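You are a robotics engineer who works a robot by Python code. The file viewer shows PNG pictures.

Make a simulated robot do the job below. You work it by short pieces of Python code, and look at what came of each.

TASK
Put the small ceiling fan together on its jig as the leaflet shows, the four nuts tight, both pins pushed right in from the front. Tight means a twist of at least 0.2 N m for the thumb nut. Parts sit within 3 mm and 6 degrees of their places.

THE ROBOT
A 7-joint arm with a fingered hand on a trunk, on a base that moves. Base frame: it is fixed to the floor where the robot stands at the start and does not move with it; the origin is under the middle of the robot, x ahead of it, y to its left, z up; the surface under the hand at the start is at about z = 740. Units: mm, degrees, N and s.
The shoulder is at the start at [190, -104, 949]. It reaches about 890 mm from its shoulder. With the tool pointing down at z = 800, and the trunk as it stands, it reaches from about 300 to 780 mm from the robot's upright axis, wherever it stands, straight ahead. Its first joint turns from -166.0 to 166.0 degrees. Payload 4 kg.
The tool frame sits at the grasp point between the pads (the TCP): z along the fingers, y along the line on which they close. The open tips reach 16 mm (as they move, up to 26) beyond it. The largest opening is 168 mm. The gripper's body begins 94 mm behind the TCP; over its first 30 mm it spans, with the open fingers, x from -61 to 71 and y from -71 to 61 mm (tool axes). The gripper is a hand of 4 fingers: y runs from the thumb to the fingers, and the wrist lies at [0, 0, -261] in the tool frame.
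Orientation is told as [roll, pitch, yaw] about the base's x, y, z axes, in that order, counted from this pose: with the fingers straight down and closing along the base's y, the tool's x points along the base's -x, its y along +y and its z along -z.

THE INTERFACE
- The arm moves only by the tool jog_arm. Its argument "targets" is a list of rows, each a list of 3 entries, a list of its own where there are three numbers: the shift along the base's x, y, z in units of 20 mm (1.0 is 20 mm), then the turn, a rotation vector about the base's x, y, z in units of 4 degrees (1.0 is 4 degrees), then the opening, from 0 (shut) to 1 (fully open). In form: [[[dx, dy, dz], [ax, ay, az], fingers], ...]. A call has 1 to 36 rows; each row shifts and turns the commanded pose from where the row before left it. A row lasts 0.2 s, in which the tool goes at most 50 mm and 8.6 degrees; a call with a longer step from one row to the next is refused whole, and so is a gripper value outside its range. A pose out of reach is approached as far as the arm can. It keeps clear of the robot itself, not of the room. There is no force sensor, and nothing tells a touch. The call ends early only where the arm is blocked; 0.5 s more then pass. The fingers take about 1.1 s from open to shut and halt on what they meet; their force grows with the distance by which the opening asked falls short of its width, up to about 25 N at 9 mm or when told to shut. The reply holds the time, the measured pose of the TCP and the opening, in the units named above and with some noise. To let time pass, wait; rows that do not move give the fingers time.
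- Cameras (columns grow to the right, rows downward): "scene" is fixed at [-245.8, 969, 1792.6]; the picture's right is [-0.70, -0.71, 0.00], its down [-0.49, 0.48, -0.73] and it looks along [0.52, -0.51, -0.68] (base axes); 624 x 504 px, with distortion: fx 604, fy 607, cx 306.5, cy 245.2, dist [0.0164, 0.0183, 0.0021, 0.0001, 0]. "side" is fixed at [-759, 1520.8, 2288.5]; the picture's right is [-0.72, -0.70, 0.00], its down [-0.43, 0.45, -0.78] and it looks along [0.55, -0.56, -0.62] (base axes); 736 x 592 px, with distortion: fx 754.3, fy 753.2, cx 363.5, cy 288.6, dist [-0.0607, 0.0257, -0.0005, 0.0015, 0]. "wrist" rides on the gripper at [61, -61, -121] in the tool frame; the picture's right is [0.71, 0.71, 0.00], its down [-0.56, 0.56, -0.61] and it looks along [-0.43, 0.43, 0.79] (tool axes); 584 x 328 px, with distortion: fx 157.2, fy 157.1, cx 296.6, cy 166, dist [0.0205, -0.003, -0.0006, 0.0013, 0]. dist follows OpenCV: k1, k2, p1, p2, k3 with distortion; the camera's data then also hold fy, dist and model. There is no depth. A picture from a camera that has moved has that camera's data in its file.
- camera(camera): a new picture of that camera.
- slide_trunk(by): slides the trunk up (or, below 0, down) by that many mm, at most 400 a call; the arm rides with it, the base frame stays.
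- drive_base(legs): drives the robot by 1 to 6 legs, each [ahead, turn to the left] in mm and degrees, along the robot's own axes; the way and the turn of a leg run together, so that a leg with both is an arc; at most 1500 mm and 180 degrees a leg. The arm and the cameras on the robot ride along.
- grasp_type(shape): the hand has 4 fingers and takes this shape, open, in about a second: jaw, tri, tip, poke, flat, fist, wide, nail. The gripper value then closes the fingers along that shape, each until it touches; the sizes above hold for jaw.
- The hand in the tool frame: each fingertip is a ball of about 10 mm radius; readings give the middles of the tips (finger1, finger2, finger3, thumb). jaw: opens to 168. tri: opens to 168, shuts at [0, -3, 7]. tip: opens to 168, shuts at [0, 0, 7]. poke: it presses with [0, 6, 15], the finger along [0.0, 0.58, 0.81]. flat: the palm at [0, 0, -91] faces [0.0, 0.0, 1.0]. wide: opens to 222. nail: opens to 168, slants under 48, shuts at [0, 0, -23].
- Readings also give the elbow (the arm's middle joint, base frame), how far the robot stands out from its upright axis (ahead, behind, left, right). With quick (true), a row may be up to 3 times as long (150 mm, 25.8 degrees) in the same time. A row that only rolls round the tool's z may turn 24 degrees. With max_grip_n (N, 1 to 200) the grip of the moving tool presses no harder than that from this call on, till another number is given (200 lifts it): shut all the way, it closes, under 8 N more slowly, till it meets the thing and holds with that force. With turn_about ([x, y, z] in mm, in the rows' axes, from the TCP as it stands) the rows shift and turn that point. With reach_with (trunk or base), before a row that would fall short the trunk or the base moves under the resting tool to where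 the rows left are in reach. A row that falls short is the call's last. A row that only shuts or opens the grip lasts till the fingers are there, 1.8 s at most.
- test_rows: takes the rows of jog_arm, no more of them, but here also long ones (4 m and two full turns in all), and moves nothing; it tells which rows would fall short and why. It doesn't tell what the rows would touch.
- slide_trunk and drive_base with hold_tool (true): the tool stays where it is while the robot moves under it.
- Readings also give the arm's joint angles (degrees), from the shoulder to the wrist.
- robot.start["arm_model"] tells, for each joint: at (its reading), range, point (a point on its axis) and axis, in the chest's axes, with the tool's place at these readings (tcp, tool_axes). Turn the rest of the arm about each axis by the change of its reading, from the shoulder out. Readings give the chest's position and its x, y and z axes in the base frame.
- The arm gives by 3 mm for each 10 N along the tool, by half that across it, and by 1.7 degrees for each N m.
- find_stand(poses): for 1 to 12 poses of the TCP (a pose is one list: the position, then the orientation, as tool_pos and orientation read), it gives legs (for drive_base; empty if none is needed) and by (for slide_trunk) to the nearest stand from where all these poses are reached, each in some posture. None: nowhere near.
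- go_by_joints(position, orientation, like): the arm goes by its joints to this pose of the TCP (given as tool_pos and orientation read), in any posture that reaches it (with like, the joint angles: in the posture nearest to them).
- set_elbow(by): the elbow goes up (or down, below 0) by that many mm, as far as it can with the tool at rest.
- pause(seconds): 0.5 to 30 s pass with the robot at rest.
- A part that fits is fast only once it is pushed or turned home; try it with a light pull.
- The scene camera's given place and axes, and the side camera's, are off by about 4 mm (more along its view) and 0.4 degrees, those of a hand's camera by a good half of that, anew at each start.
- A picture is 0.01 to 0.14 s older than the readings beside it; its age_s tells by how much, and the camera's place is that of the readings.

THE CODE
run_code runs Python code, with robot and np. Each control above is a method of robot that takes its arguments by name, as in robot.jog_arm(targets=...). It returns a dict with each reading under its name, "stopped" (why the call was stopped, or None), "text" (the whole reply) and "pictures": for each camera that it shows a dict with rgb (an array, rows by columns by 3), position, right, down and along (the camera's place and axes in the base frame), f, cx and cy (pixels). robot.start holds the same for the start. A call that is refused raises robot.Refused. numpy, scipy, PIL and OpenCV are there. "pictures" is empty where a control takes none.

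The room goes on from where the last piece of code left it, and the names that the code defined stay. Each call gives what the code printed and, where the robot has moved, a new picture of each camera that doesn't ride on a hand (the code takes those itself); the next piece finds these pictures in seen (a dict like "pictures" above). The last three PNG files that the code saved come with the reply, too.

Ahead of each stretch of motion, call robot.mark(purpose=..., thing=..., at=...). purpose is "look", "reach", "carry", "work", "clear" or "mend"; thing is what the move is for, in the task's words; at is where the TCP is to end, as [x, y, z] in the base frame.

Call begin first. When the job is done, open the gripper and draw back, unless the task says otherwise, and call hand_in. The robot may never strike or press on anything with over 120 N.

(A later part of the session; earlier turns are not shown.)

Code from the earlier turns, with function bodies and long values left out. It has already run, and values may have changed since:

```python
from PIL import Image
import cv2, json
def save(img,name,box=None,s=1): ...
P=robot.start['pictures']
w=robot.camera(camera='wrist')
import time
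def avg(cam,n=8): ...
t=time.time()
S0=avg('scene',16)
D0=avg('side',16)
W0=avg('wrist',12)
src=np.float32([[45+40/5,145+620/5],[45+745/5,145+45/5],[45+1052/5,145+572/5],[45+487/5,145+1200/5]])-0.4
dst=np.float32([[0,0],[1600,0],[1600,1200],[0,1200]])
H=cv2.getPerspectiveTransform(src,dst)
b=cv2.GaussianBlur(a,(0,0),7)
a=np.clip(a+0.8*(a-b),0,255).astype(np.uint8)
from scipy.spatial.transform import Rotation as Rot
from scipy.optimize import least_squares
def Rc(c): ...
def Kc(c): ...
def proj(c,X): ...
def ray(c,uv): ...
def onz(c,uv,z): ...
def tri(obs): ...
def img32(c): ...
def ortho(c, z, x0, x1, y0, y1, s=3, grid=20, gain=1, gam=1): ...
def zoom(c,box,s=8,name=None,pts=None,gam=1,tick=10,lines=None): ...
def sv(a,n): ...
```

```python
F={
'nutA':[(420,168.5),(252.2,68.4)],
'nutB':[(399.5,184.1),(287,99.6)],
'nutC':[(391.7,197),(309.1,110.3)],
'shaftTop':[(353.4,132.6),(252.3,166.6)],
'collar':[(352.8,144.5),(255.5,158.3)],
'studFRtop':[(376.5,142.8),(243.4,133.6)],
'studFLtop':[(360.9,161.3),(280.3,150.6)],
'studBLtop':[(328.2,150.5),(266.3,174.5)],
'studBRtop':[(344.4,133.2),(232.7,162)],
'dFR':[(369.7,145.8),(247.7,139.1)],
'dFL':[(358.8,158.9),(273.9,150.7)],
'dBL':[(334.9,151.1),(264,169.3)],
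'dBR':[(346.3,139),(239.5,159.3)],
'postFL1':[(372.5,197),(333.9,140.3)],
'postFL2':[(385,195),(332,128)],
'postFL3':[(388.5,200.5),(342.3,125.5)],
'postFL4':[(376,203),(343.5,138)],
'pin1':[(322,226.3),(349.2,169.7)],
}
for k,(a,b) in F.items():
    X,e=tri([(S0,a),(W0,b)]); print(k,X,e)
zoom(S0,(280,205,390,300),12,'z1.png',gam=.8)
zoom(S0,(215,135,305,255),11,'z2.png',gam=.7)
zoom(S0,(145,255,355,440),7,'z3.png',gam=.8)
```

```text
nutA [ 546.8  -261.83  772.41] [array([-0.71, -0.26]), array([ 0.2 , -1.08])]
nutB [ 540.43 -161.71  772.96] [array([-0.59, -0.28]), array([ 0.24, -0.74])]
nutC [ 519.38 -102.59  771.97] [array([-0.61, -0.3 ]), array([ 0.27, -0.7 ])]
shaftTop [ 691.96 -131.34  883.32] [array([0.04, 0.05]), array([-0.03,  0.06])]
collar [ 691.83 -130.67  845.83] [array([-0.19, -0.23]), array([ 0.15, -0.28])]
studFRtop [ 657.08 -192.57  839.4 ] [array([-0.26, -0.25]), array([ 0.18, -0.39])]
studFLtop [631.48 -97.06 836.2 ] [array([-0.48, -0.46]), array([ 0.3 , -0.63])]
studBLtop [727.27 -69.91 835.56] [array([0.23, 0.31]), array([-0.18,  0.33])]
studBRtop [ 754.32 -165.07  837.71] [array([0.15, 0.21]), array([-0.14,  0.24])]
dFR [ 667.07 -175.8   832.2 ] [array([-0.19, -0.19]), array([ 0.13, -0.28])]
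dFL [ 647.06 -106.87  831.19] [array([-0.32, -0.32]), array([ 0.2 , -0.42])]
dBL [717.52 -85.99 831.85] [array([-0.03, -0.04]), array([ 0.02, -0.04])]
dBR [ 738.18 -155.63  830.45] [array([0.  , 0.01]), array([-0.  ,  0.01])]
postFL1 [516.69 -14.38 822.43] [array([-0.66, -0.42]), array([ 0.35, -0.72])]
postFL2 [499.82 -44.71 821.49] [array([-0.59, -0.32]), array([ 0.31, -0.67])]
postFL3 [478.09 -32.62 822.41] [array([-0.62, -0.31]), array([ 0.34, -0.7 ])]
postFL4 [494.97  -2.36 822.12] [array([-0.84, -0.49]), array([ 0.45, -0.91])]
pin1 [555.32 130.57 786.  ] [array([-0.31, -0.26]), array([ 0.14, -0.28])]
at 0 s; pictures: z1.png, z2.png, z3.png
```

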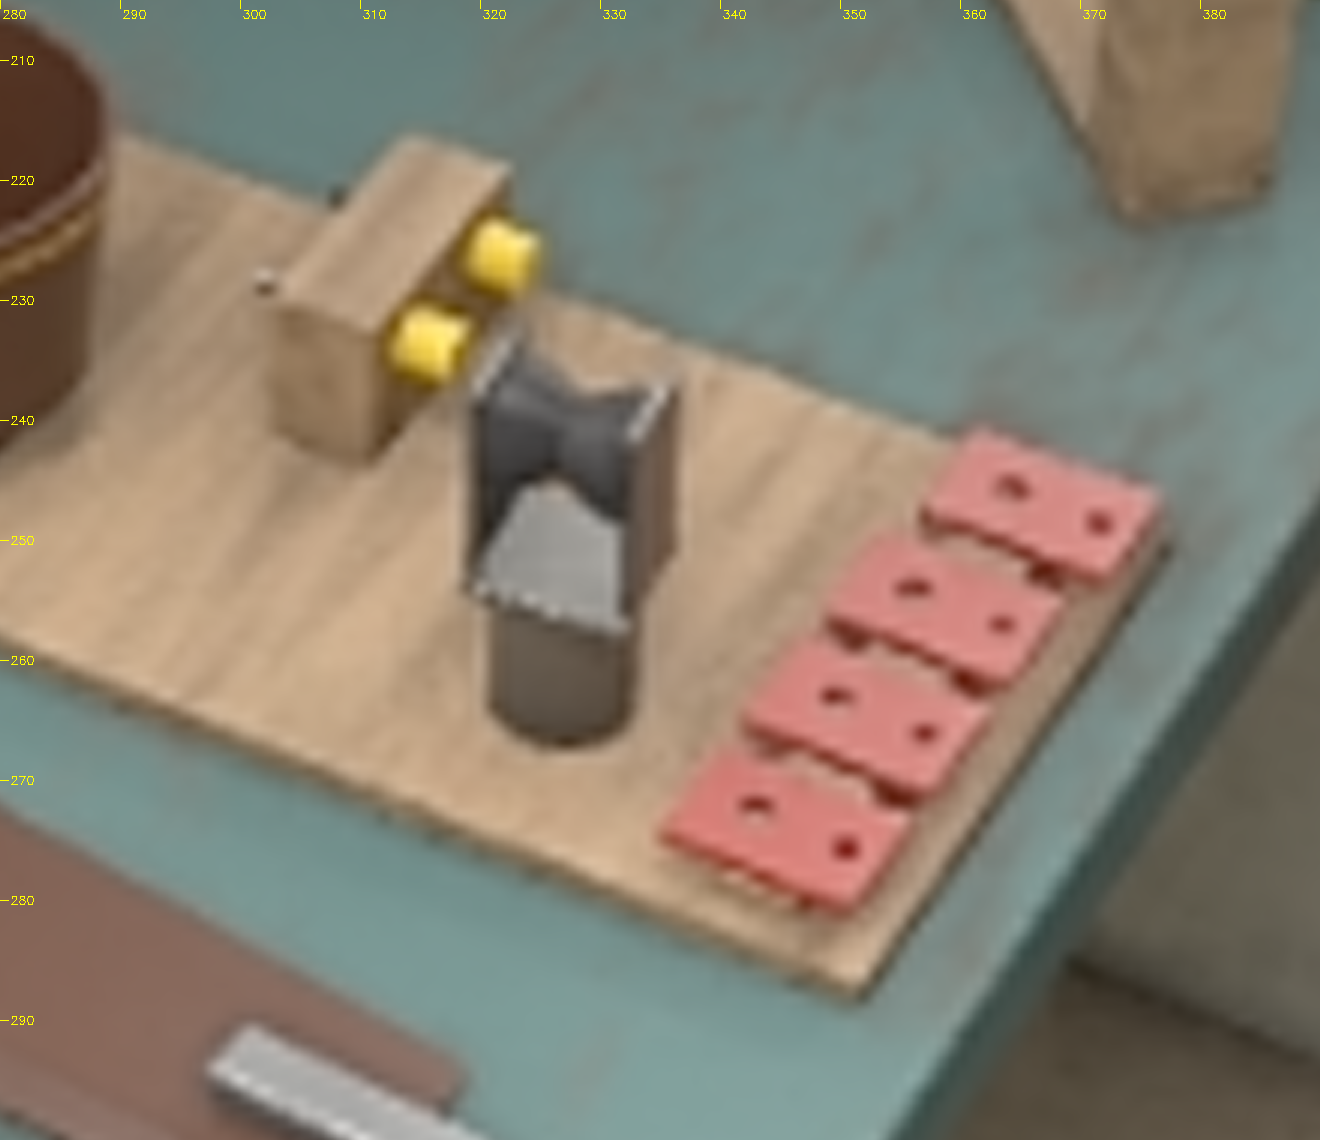

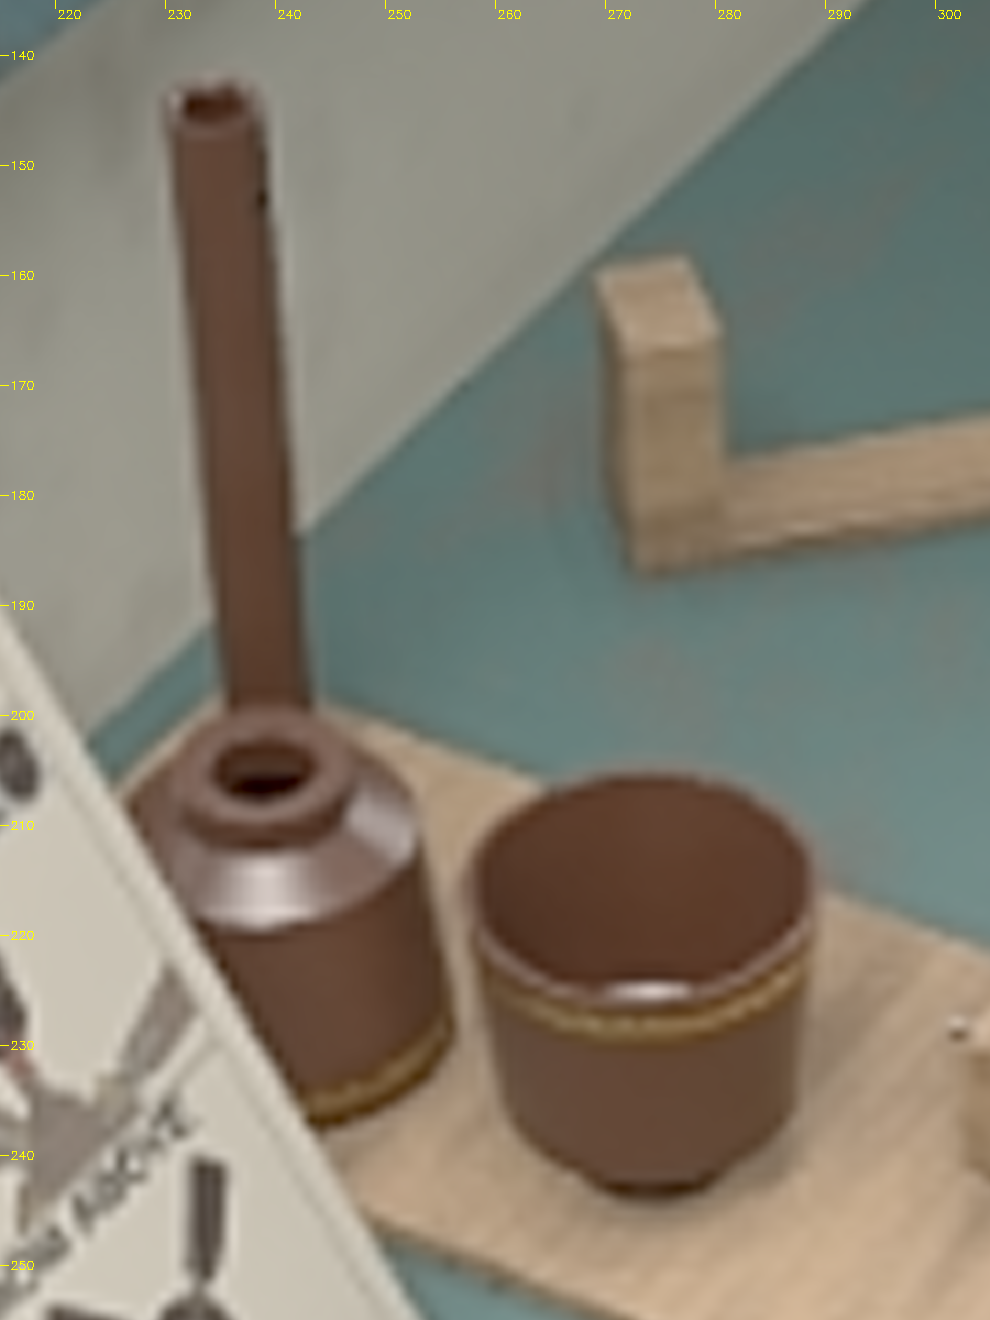

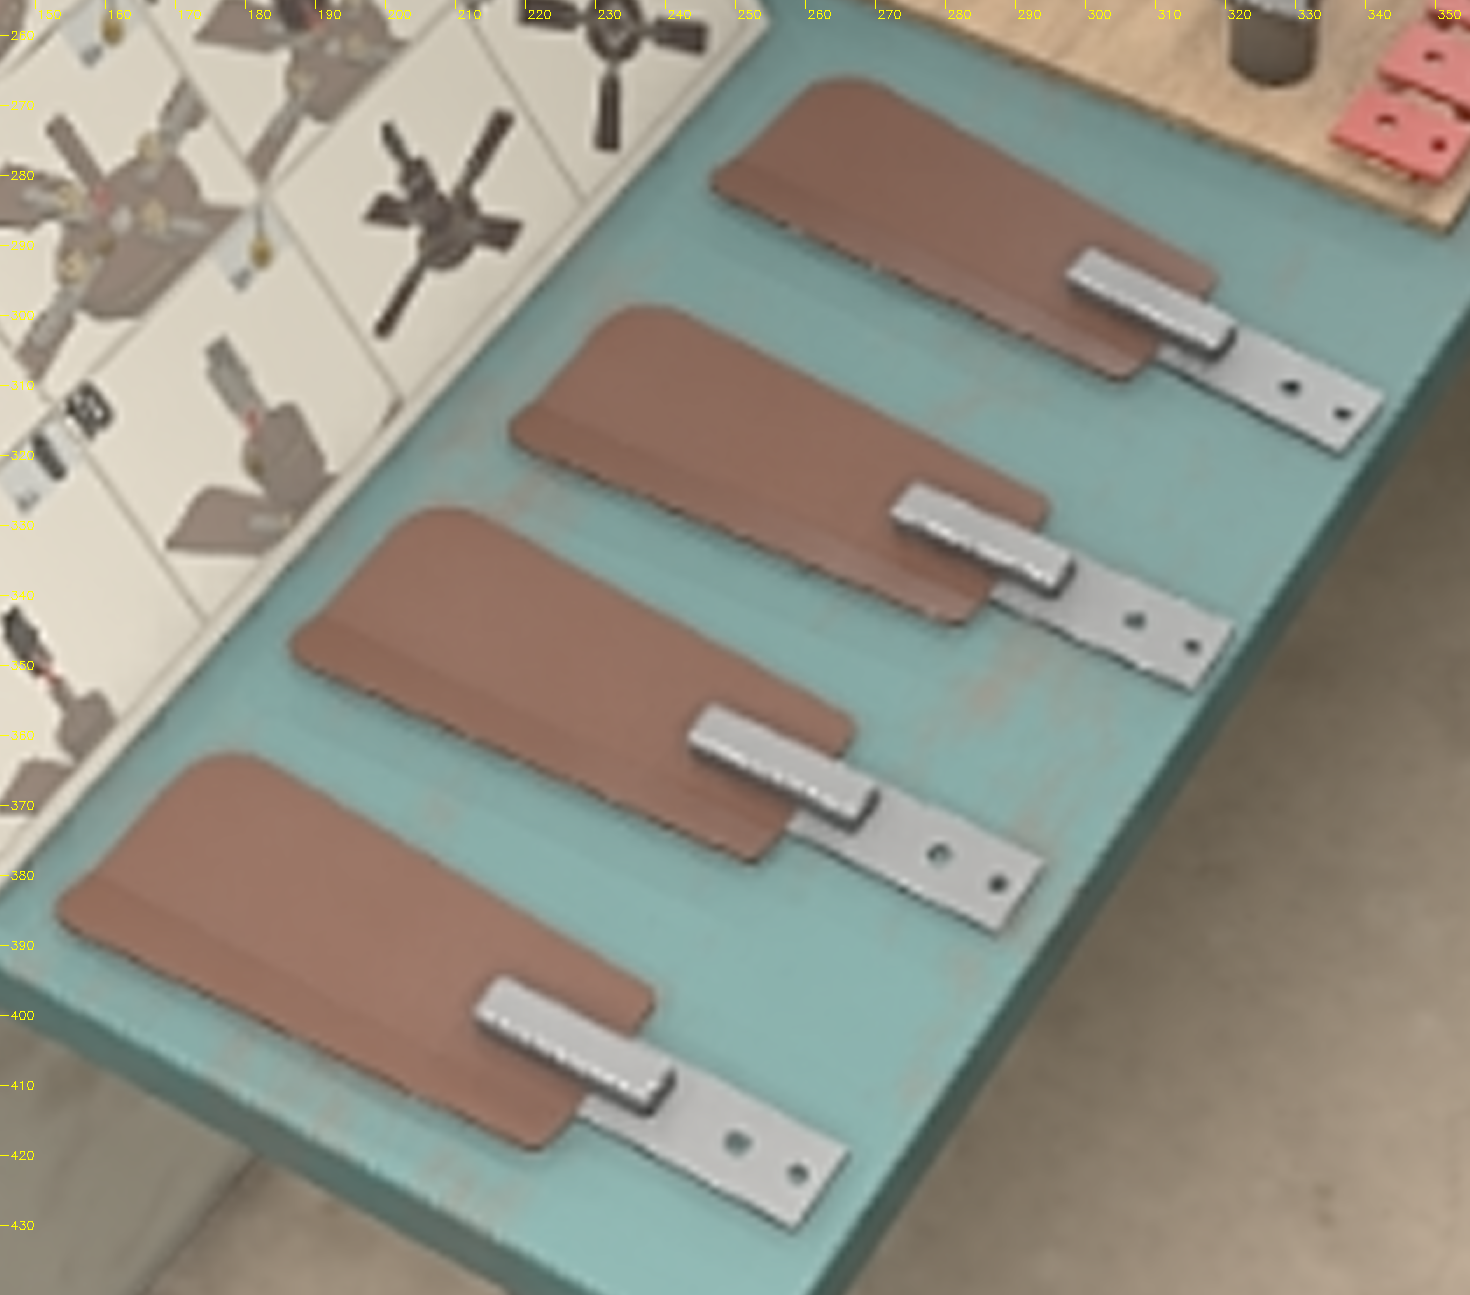

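```python
ps=[robot.camera(camera='wrist') for i in range(6)]
for p in ps: print(p['pictures']['wrist']['position'],p['pictures']['wrist']['along']*1000,p['taken'])
print('table',onz(S0,[(454,151),(318.8,111.5),(253,452),(69,349)],740))
print('tray',onz(S0,[(351,287.5),(377,250),(238,198)],745))
print('gasket holes',onz(S0,[(364.4,245.5),(371.6,248.5),(356,254),(363.5,257),(349.5,262.8),(357,266),(343,272),(350.5,275.6)],753))
print('blade holes',onz(S0,[(329.4,310.2),(336.7,314),(307,343.5),(315.2,347.2),(279.2,376.8),(287.6,381.2),(250.2,418),(259,422.6)],743))
print('rod',tri([(S0,(234.4,144.6)),(D0,(280+152/7-.43,185+293/7-.43))]))
print('cupLow',tri([(S0,(239,204.8)),(W0,(335,218.5))]))
print('rodbase',onz(W0,(311.7,204.5),745))
print('cup up',onz(S0,(274.3,240),745))
for z in (700,750,800,850): print(z,onz(S0,[(447,312),(560,385)],z))
print('base',onz(S0,[(385,440),(470,355)],250))
print(robot.find_stand(poses=[[425,175,755,0,0,-76],[345,610,750,0,0,14],[802,-197,830,0,0,-31],[758,-21,830,0,0,59],[810,185,930,0,0,14],[692,-131,1150,0,0,14],[547,-262,765,0,0,0]]))
zoom(D0,(400,80,660,590),2.5,'z1.png',tick=20)
zoom(S0,(380,0,560,130),8,'z2.png')
```

```text
[ 445.9 -223.  1187. ] [ 435.4  434.5 -788.5] 
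[ 445.9 -223.  1187. ] [ 435.4  434.5 -788.5] 
[ 445.9 -223.  1187. ] [ 435.4  434.5 -788.5] 
[ 445.9 -223.  1187. ] [ 435.4  434.5 -788.5] 
[ 445.9 -223.  1187. ] [ 435.4  434.5 -788.5] 
[ 445.9 -223.  1187. ] [ 435.4  434.5 -788.5] 
table [[ 553.09 -449.08  740.  ]
 [1009.48 -318.1   740.  ]
 [ 232.26  640.98  740.  ]
 [ 691.56  768.72  740.  ]]
tray [[384.04 204.43 745.  ]
 [425.49  61.92 745.  ]
 [834.45 178.53 745.  ]]
gasket holes [[453.5   79.06 753.  ]
 [433.46  74.39 753.  ]
 [447.49 117.32 753.  ]
 [427.27 111.99 753.  ]
 [437.7  151.89 753.  ]
 [417.37 146.98 753.  ]
 [427.28 186.41 753.  ]
 [406.41 182.38 753.  ]]
blade holes [[371.95 290.66 743.  ]
 [352.44 286.94 743.  ]
 [340.03 393.85 743.  ]
 [320.51 388.14 743.  ]
 [319.07 494.99 743.  ]
 [299.08 489.88 743.  ]
 [288.51 599.7  743.  ]
 [268.95 593.98 743.  ]]
rod (array([827.99, 179.51, 915.97]), [array([-0.18,  2.5 ]), array([ 0.14, -1.94])])
cupLow (array([720.8 , 260.11, 831.72]), [array([0.2 , 0.29]), array([-0.09,  0.21])])
rodbase [795.41 219.46 745.  ]
cup up [635.12 222.58 745.  ]
700 [[198.11  66.93 700.  ]
 [-89.02  62.04 700.  ]]
750 [[177.8  108.21 750.  ]
 [-96.19 103.54 750.  ]]
800 [[ 157.49  149.49  800.  ]
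 [-103.37  145.05  800.  ]]
850 [[ 137.17  190.77  850.  ]
 [-110.54  186.55  850.  ]]
base [[ 224.77  202.26  250.  ]
 [ 225.85 -211.05  250.  ]]
{'stopped': None, 'text': 'legs: None\nby: None', 'legs': None, 'by': None, 'pictures': {}}
at 0 s; pictures: scene, side, z1.png, z2.png
```

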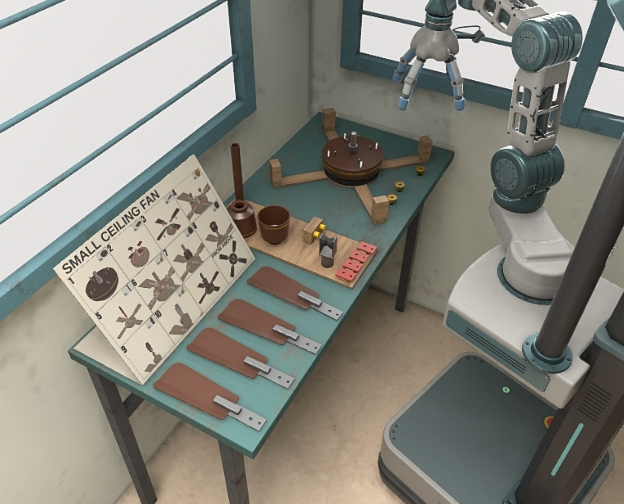

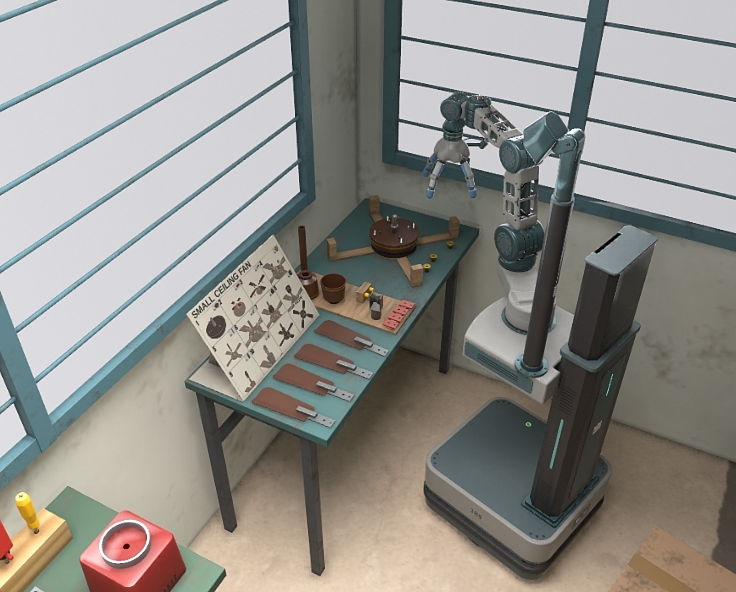

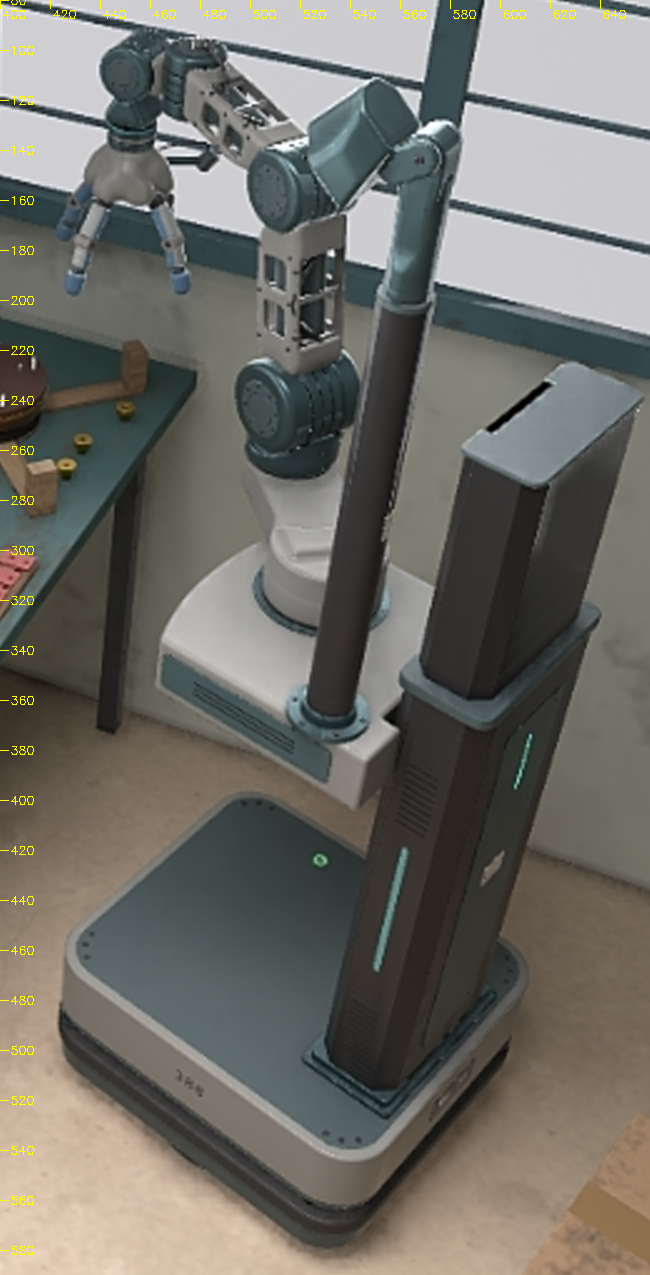

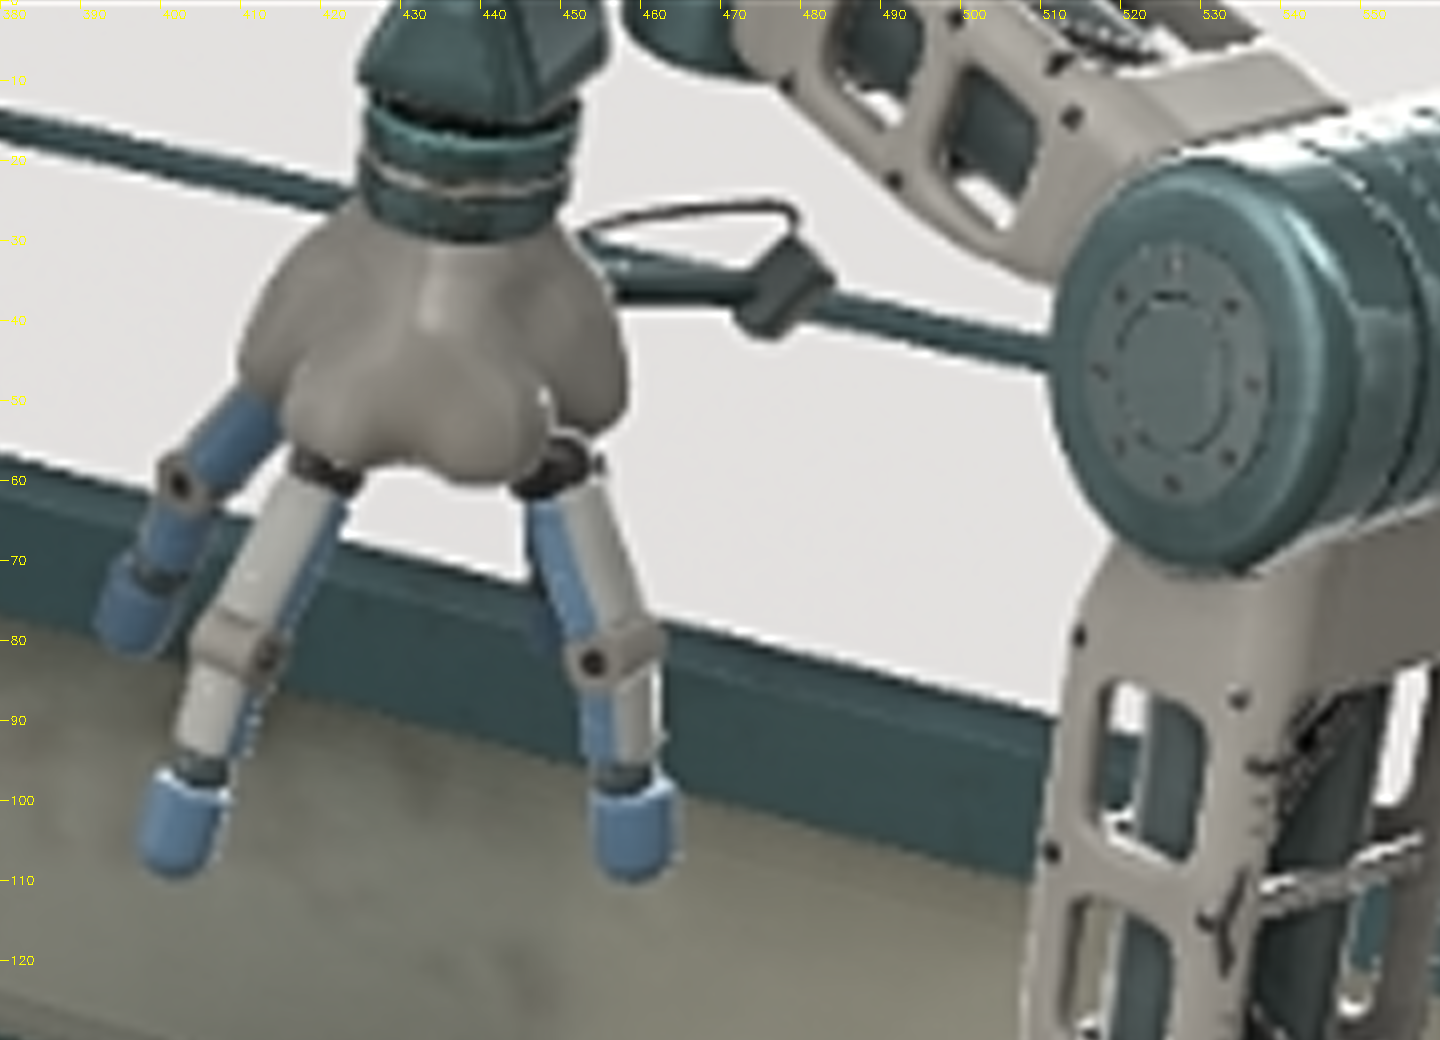

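```python
AM=robot.start['arm_model']; q0=np.array(AM['at']); QR=np.array(AM['range'])
AP=np.array(AM['point']); AA=np.array(AM['axis']); AA/=np.linalg.norm(AA,axis=1)[:,None]
R0=np.diag([-1.,1,-1])
def ori2R(o): return Rot.from_euler('xyz',o,degrees=True).as_matrix()@R0
def R2ori(R): return Rot.from_matrix(R@R0).as_euler('xyz',degrees=True)
def fk(q,base=(0,0,0,1028.7),allp=False):
    R=np.eye(3); t=np.zeros(3); pts=[]
    for i in range(7):
        pts.append(R@AP[i]+t)
        Ri=Rot.from_rotvec(AA[i]*np.radians(q[i]-q0[i])).as_matrix()
        t=t+R@(AP[i]-Ri@AP[i]); R=R@Ri
    Rb=Rot.from_euler('z',base[2],degrees=True).as_matrix(); tb=np.array([base[0],base[1],base[3]])
    p=Rb@(R@np.array(AM['tcp'])+t)+tb
    if allp: return [Rb@x+tb for x in pts]+[p]
    return p,Rb@R@R0
def ik(p,R,base,qs=None,w=0.02):
    qs=q0 if qs is None else qs
    def f(q):
        a,b=fk(q,base); return np.r_[a-p,5*np.degrees(Rot.from_matrix(b@R.T).as_rotvec()),w*(q-qs)]
    r=least_squares(f,np.clip(qs,QR[:,0]+3,QR[:,1]-3),bounds=(QR[:,0]+2,QR[:,1]-2),max_nfev=60)
    return r.x,np.linalg.norm(r.fun[:6])
T={'g1':[447,78,760,0,0,-74],'g4':[420,185,760,0,0,-74],'b4':[345,612,750,0,0,16],'BR':[802,-197,830,0,0,-31],'BL':[758,-21,830,0,0,60],'rod':[797,215,915,0,0,16],'rodup':[692,-131,1070,0,0,16],'cupup':[692,-131,1130,0,0,16],'nutA':[547,-262,765,0,0,0]}
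for base in [(90,30,16,1028.7),(110,40,16,1028.7),(110,40,16,1100)]:
    print(base)
    for k,v in T.items():
        q,e=ik(np.array(v[:3]),ori2R(v[3:]),base); print('  ',k,q.round(0),round(e,1))
for ks in (['g1','g4','BR','BL'],['g1','g4','b4','BR','BL','nutA'],['rod','rodup','cupup'],['g1','b4','BR','rod']):
    print(ks,robot.find_stand(poses=[T[k] for k in ks])['text'])
```

```text
(90, 30, 16, 1028.7)
   g1 [ 61. -84.  14. 145.  -0.  21.  23.] 0.0
   g4 [ 39. -82.  14. 145.  -0.  21.  44.] 0.0
   b4 [-20. -46.  51.  78.  -0.  51. -24.] 0.0
   BR [ 41.  -6.  61.  43.  -0.  76. -78.] 0.0
   BL [  43.  -28.   40.   80.   -0.   60. -149.] 0.0
   rod [ 13. -16.  49.  48.  -0.  83. -88.] 0.0
   rodup [  46.  -16.   22.   60.   -0.   97. -119.] 0.0
   cupup [  34.   -0.   28.   39.   -0.  113. -124.] 2.3
   nutA [  68.  -22.   28.  117.   -0.   34. -121.] 0.0
(110, 40, 16, 1028.7)
   g1 [ 68. -93.  14. 145.  -0.  21.  25.] 0.0
   g4 [ 45. -92.  14. 145.  -0.  21.  47.] 0.0
   b4 [-19. -50.  49.  82.  -0.  49. -21.] 0.0
   BR [ 44.  -8.  55.  54.  -0.  71. -79.] 0.0
   BL [  46.  -30.   37.   86.   -0.   57. -149.] 0.0
   rod [ 17. -20.  42.  59.  -0.  78. -87.] 0.0
   rodup [  48.  -18.   18.   66.   -0.   96. -120.] 0.1
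   cupup [  45.  -13.   24.   45.   -0.  111. -122.] 0.0
   nutA [  71.  -22.   27.  120.   -0.   33. -123.] 0.0
(110, 40, 16, 1100)
   g1 [ 64. -88.  32. 145.  -0.   3.  25.] 0.0
   g4 [ 40. -87.  32. 145.  -0.   3.  47.] 0.0
   b4 [-19. -50.  60.  79.  -0.  42. -21.] 0.0
   BR [ 44.  -8.  62.  56.  -0.  62. -79.] 0.0
   BL [  46.  -31.   45.   87.   -0.   47. -149.] 0.0
   rod [ 19. -23.  47.  66.  -0.  67. -86.] 0.0
   rodup [  51.  -21.   17.   82.   -0.   81. -119.] 0.0
   cupup [  49.  -18.   17.   69.   -0.   93. -120.] 0.1
   nutA [  72.  -23.   40.  118.   -0.   22. -122.] 0.0
['g1', 'g4', 'BR', 'BL'] legs: [[0.0, -26.6], [167.7, 0.0], [0.0, 26.6]]
by: 0.0
['g1', 'g4', 'b4', 'BR', 'BL', 'nutA'] legs: [[0.0, -26.6], [167.7, 0.0], [0.0, 86.6]]
by: -100.0
['rod', 'rodup', 'cupup'] legs: [[0.0, 18.4], [237.2, 0.0], [0.0, -18.4]]
by: 0.0
['g1', 'b4', 'BR', 'rod'] legs: [[0.0, 45.0], [212.1, 0.0], [0.0, -30.0]]
by: -100.0
at 0 s; pictures: scene, side
```

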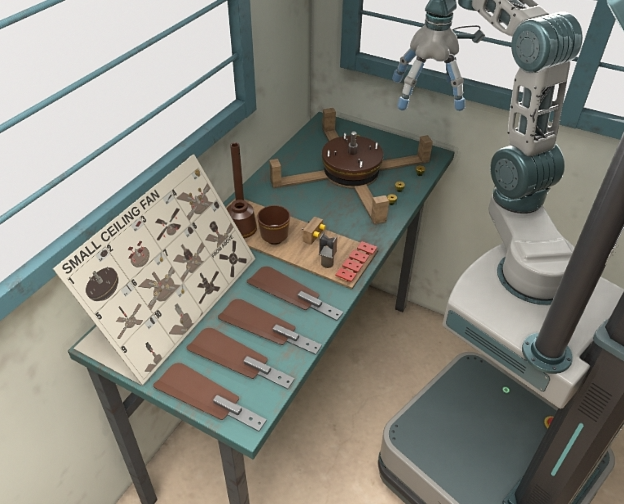

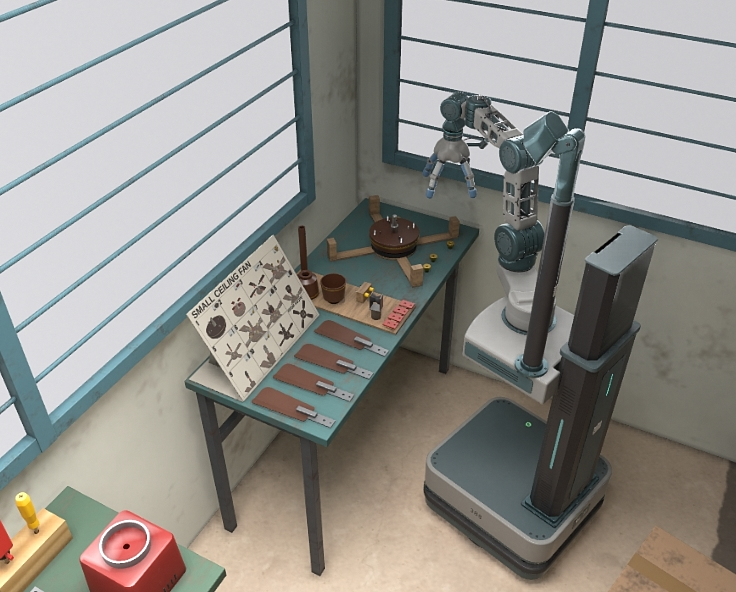

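```python
LOG=[]; PIC={}
PIC['W0']=W0; W0['tool']=(np.array(robot.start['tool_pos']),ori2R(robot.start['orientation']))
ST={}
def note(r):
    ST['r']=r; ST['p']=np.array(r['tool_pos'],float); ST['R']=ori2R(r['orientation']); LOG.append({k:v for k,v in r.items() if k!='pictures'})
    return r
def show(r=None):
    r=r or ST['r']
    print('t',r['time_s'],'pos',r['tool_pos'],'ori',r['orientation'],'w',r['grip_width'],'stop',r['stopped'])
    print('   q',r['joint angles'],'tips',r['fingertips'],'trunk',r.get('trunk travel left (down, up)'))
    if 'cp' in ST: print('   cmd',ST['cp'],R2ori(ST['cR']),'meas-cmd',ST['p']-ST['cp'])
def wrist(name,n=6):
    c=avg('wrist',n); c['tool']=(ST['p'].copy(),ST['R'].copy()); c['cmd']=(ST['cp'].copy(),ST['cR'].copy()) if 'cp' in ST else None; c['r']=LOG[-1]; PIC[name]=c; return c
robot.mark(purpose='reach',thing='gasket',at=[447,78,765])
r=note(robot.drive_base(legs=[[105,0]])); print(r['text'])
r=note(robot.grasp_type(shape='tip')); print(r['text'])
W1=wrist('W1',8); print(W1['position'])
save(W1,'w.png',s=2.5)
```

```text
time_s: 1.4
tool_pos: [608.9, -161.8, 1065.2]
orientation: [0.0, 0.1, 0.0]
grip_width: 168.0
shape: jaw
fingertips: [[93.2, 0.1, 6.9], [0.8, 94.1, 6.7], [-92.4, -0.3, 7.5], [-0.5, -93.4, 6.5]]
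joint angles: [38.6, -21.8, 1.5, 88.5, -28.2, 90.0, -78.6]
elbow: [334.2, -116.4, 1289.9]
trunk travel left (down, up): [-513.0, 77.0]
robot x, y, heading: [105.1, -1.2, 0.1]
stands out: [612.0, 255.0, 267.0, 267.0]
chest position: [103.4, -0.7, 1029.8]
chest axes: [[1.0, 0.0, -0.0007], [0.0, 1.0, 0.0001], [0.0007, -0.0001, 1.0]]
time_s: 2.3
tool_pos: [609.6, -161.8, 1066.6]
orientation: [0.0, 0.0, 0.0]
grip_width: 168.0
shape: tip
fingertips: [[122.3, 0.3, -9.4], [0.8, 94.1, 6.7], [-121.8, -0.1, -10.2], [-0.5, -93.4, 6.5]]
joint angles: [38.6, -21.8, 1.5, 88.5, -28.2, 90.0, -78.6]
elbow: [334.4, -116.8, 1289.1]
trunk travel left (down, up): [-513.0, 77.0]
robot x, y, heading: [104.8, -1.2, 0.1]
stands out: [642.0, 255.0, 267.0, 267.0]
chest position: [102.2, -0.6, 1030.4]
chest axes: [[1.0, 0.0, 0.0], [0.0, 1.0, 0.0], [0.0, 0.0, 1.0]]
[ 549.3 -222.5 1187. ]
at 2 s; pictures: scene, side, w.png
```

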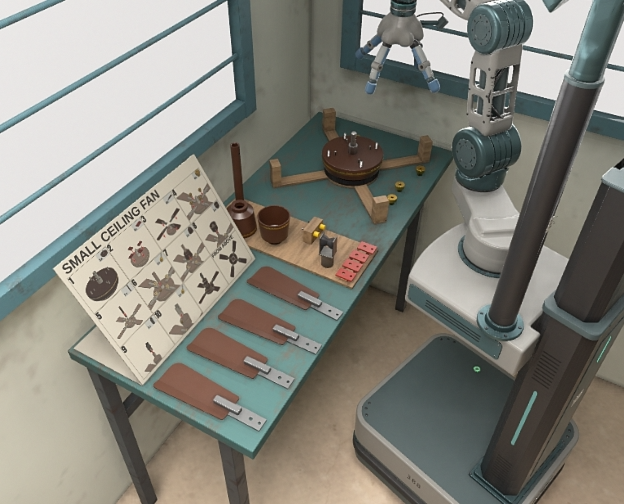

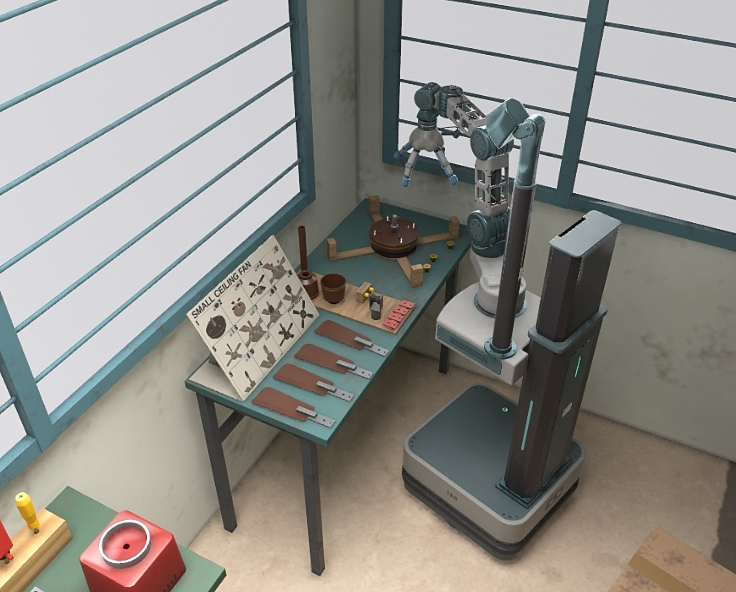

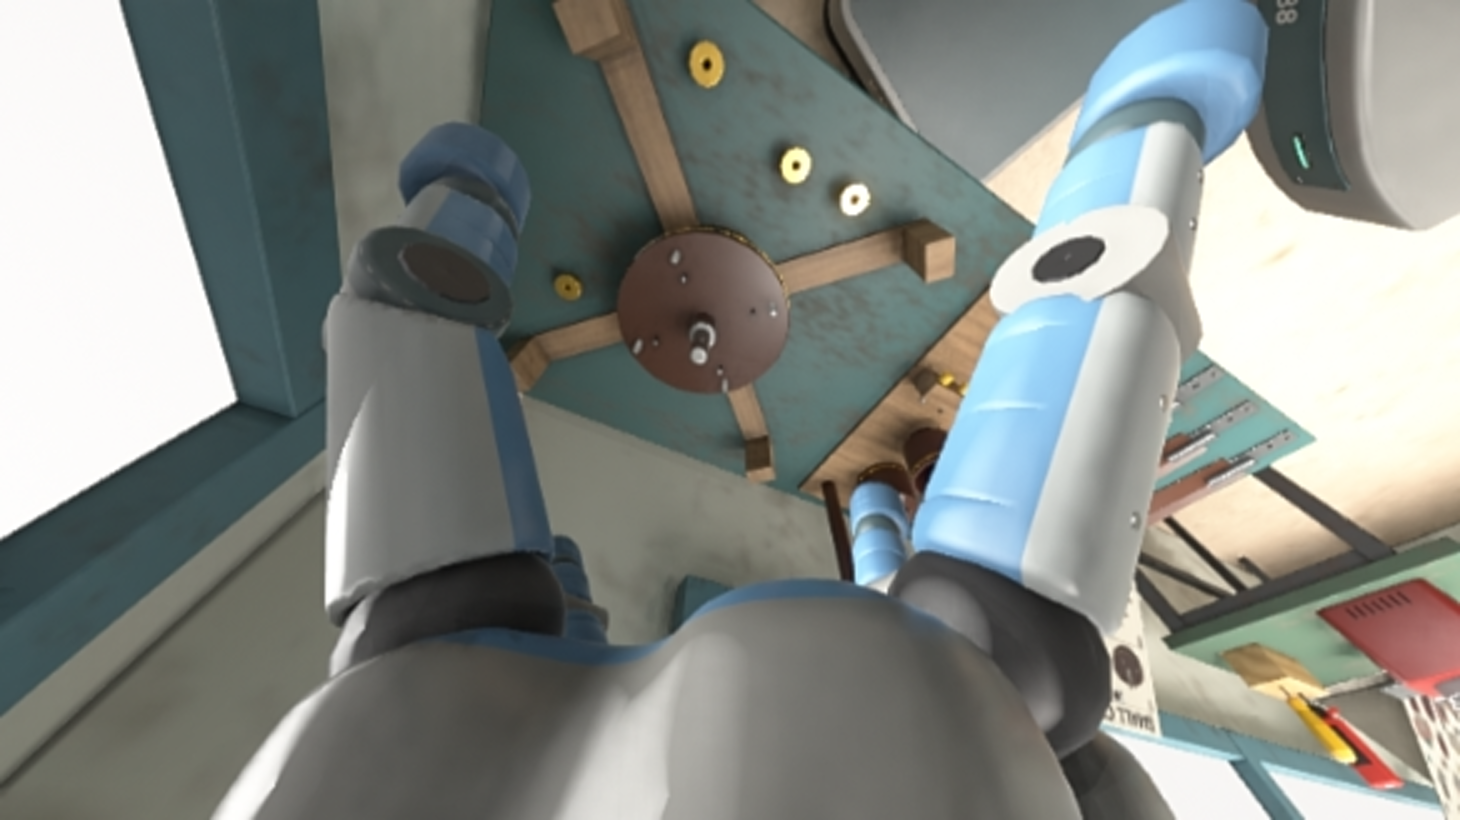

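```python
ST['cp']=np.array([609.8,-161.8,1065.6]); ST['cR']=ori2R([0,0,0]); ST['g']=1.0
def Rz(a): return Rot.from_euler('z',a,degrees=True).as_matrix()
def down(yaw): return Rz(yaw)@R0
def mkrows(poses):
    rows=[]; p=ST['cp'].copy(); R=ST['cR'].copy()
    for (pp,RR,g) in poses:
        rv=np.degrees(Rot.from_matrix(RR@R.T).as_rotvec())
        rows.append([[float(x) for x in (pp-p)/20],[float(x) for x in rv/4],float(np.clip(g,0,1))]); p=pp; R=RR
    return rows
def run(poses,**kw):
    r=None
    for i in range(0,len(poses),36):
        ch=poses[i:i+36]
        r=note(robot.jog_arm(targets=mkrows(ch),**kw))
        ST['cp']=np.array(ch[-1][0],float); ST['cR']=ch[-1][1].copy(); ST['g']=ch[-1][2]
        if r['stopped']: print('STOPPED',r['text']); break
    return r
def plan(wps,v=40,w=8,blend=25,ease=True):
    # wps: list of (pos, turn, grip); turn: None, a rotation vector in degrees (may exceed 180) or a target matrix
    P=[ST['cp'].copy()]; Rs=[ST['cR'].copy()]; G=[ST['g']]; RV=[]
    for (p,t,g) in wps:
        P.append(P[-1].copy() if p is None else np.array(p,float)); G.append(G[-1] if g is None else g)
        if t is None: rv=np.zeros(3)
        elif np.ndim(t)==0: rv=np.array([0,0,np.radians(t)])
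        elif np.ndim(t)==1: rv=np.radians(np.array(t,float))
        else: rv=Rot.from_matrix(t@Rs[-1].T).as_rotvec()
        RV.append(rv); Rs.append(Rot.from_rotvec(rv).as_matrix()@Rs[-1])
    vs=np.broadcast_to(v,len(wps)).astype(float)
    d=np.array([max(np.linalg.norm(P[i+1]-P[i])/vs[i],np.degrees(np.linalg.norm(RV[i]))/w,0.3) for i in range(len(wps))])
    Tc=np.r_[0,np.cumsum(d)]; T=Tc[-1]
    def at(s):
        s=min(max(s,0),T); i=min(np.searchsorted(Tc,s,'right')-1,len(d)-1); f=(s-Tc[i])/d[i]
        return P[i]+f*(P[i+1]-P[i]),Rot.from_rotvec(RV[i]*f).as_matrix()@Rs[i],G[i]+f*(G[i+1]-G[i])
    n=int(np.ceil(T-1e-6))
    if ease and T>2.5:
        n=int(np.ceil(T+1)); st=np.ones(n); st[0]=st[-1]=.5
    else: st=np.ones(max(n,1))
    ss=np.cumsum(st)/st.sum()*T
    return [at(s) for s in ss]
def move(wps,v=40,w=8,test=False,pr=True,**kw):
    ps=plan(wps,v,w)
    if test:
        k=max(1,int(np.ceil(len(ps)/36))); q=ps[::-1][::k][::-1]
        print(len(ps),robot.test_rows(targets=mkrows(q))['text']); return
    r=run(ps,**kw)
    if pr: show(r)
    return r
def gw(mm): return mm/168.
print('shackle',onz(S0,(326.7,262.5),745))
wp=[([440,110,900],-76,gw(56))]
move(wp,test=True)
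move(wp)
W2=wrist('W2',8); save(W2,'w.png',s=2.5)
S2=avg('scene',4); zoom(S2,(280,100,440,300),6,'z1.png')
```

```text
shackle [483.16 185.19 745.  ]
11 would fall short: row 8, 9, 10, 11 (row 8: joint 2, 5 at its end (1 is at the shoulder); short by 10.0 mm and 2.0 degrees; another posture of the arm reaches the last pose; with reach_with the robot looks for a place from which the rows are in reach)
fingertips at the last pose, as now bent (base frame): [[410.0, 228.0, 911.0], [530.0, 132.0, 893.0], [469.0, -9.0, 910.0], [349.0, 87.0, 892.0]]
t 4.5 pos [487.0, 37.0, 945.1] ori [-0.1, -0.1, -55.6] w 83.0 stop None
   q [122.4, -136.2, 50.2, 39.8, -83.6, 90.2, 63.0] tips [[123.1, -0.5, -12.9], [0.3, 50.5, 7.1], [-123.1, 0.0, -12.1], [-0.1, -50.6, 7.1]] trunk [-513.0, 77.0]
   cmd [440. 110. 900.] [  0.   0. -76.] meas-cmd [ 47.  -73.   45.1]
at 4 s; pictures: scene, side, w.png, z1.png
```

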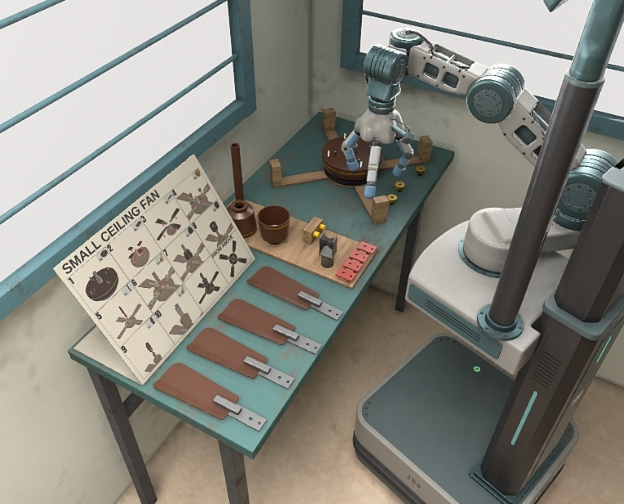

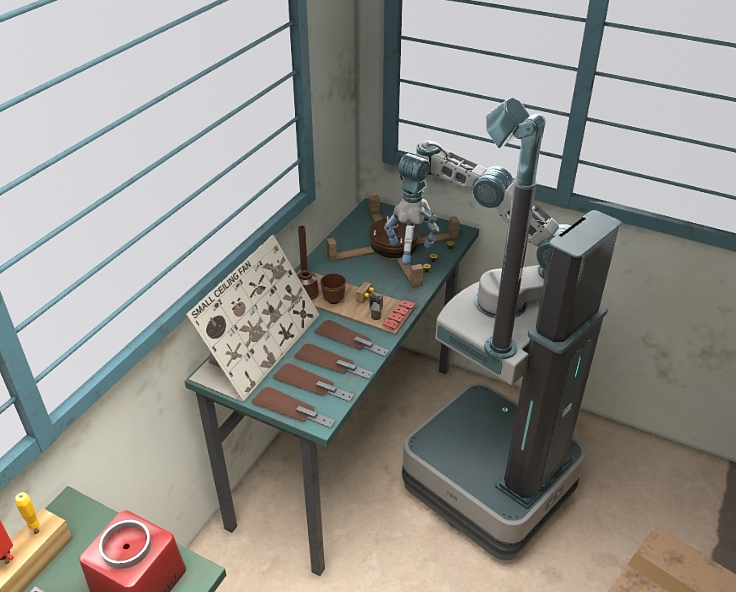

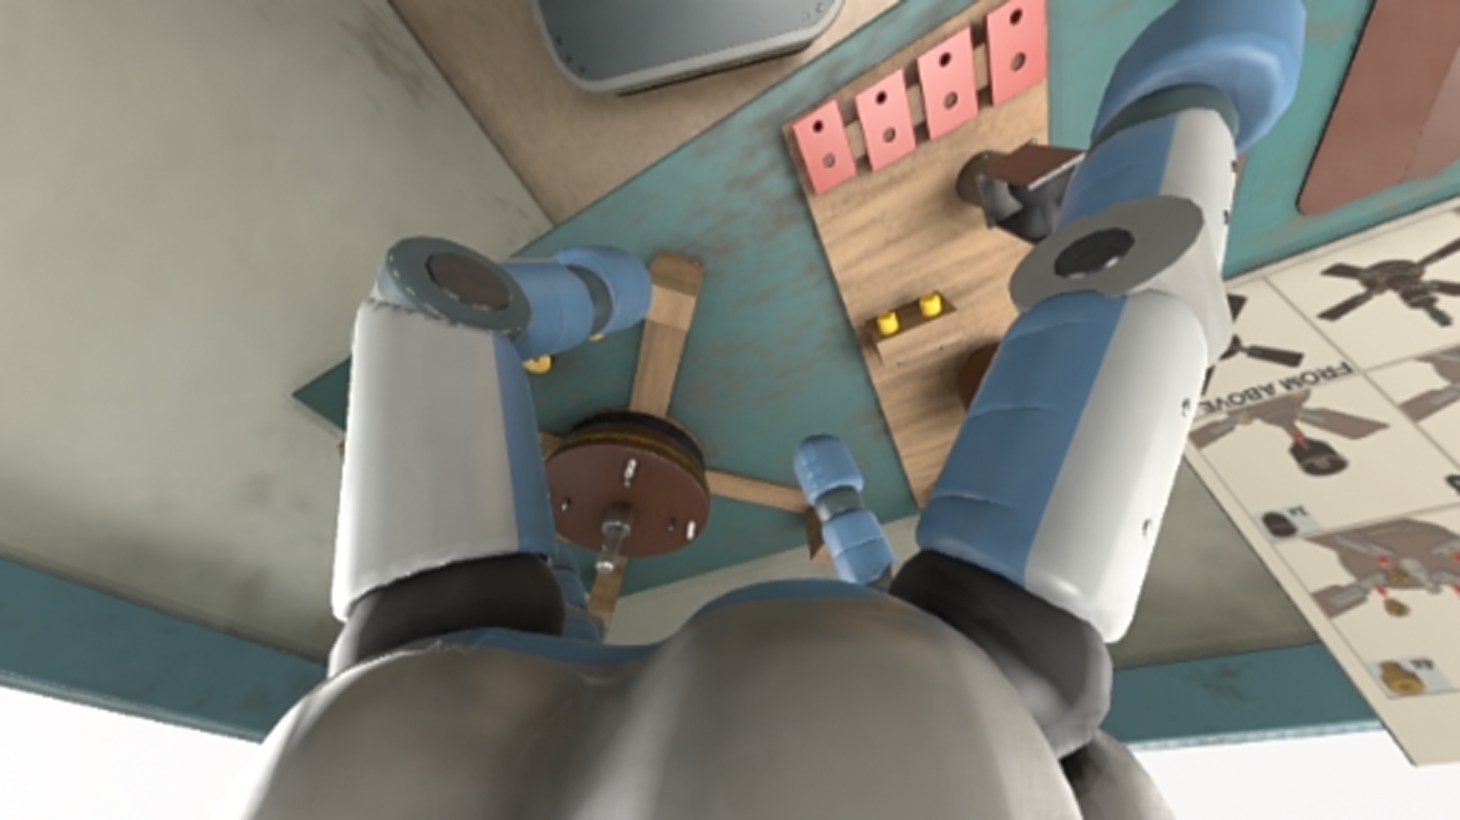

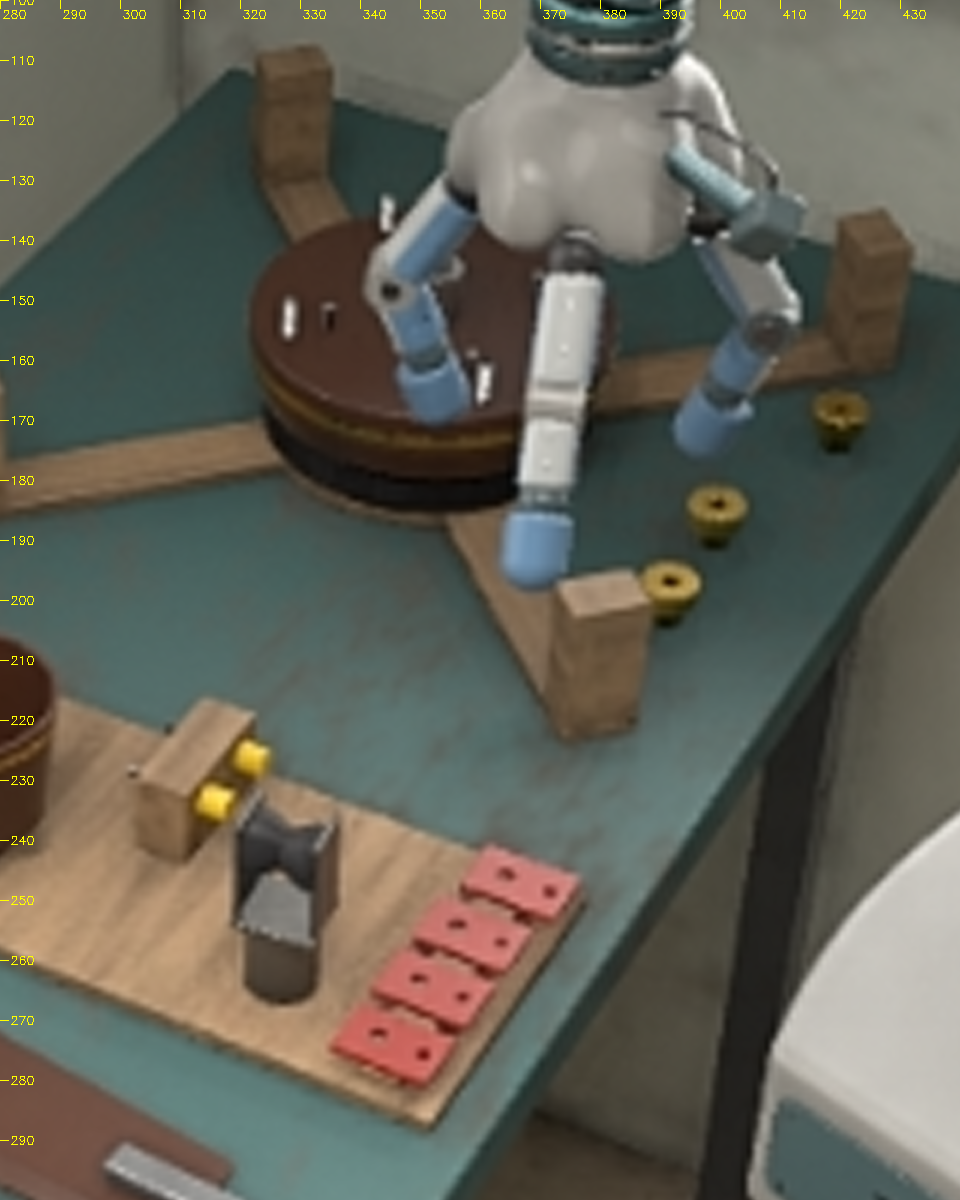

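```python
print(r['text'])
ST['cp']=ST['p'].copy(); ST['cR']=ST['R'].copy()
zoom(W2,(300,0,450,160),9,'z1.png')
zoom(W2,(205,150,345,250),10,'z2.png',gam=.8)
zoom(W1,(210,0,400,210),7,'z3.png',gam=.8)
```

```text
time_s: 2.3
tool_pos: [609.6, -161.8, 1066.6]
orientation: [0.0, 0.0, 0.0]
grip_width: 168.0
shape: tip
fingertips: [[122.3, 0.3, -9.4], [0.8, 94.1, 6.7], [-121.8, -0.1, -10.2], [-0.5, -93.4, 6.5]]
joint angles: [38.6, -21.8, 1.5, 88.5, -28.2, 90.0, -78.6]
elbow: [334.4, -116.8, 1289.1]
trunk travel left (down, up): [-513.0, 77.0]
robot x, y, heading: [104.8, -1.2, 0.1]
stands out: [642.0, 255.0, 267.0, 267.0]
chest position: [102.2, -0.6, 1030.4]
chest axes: [[1.0, 0.0, 0.0], [0.0, 1.0, 0.0], [0.0, 0.0, 1.0]]
at 4 s; pictures: z1.png, z2.png, z3.png
```

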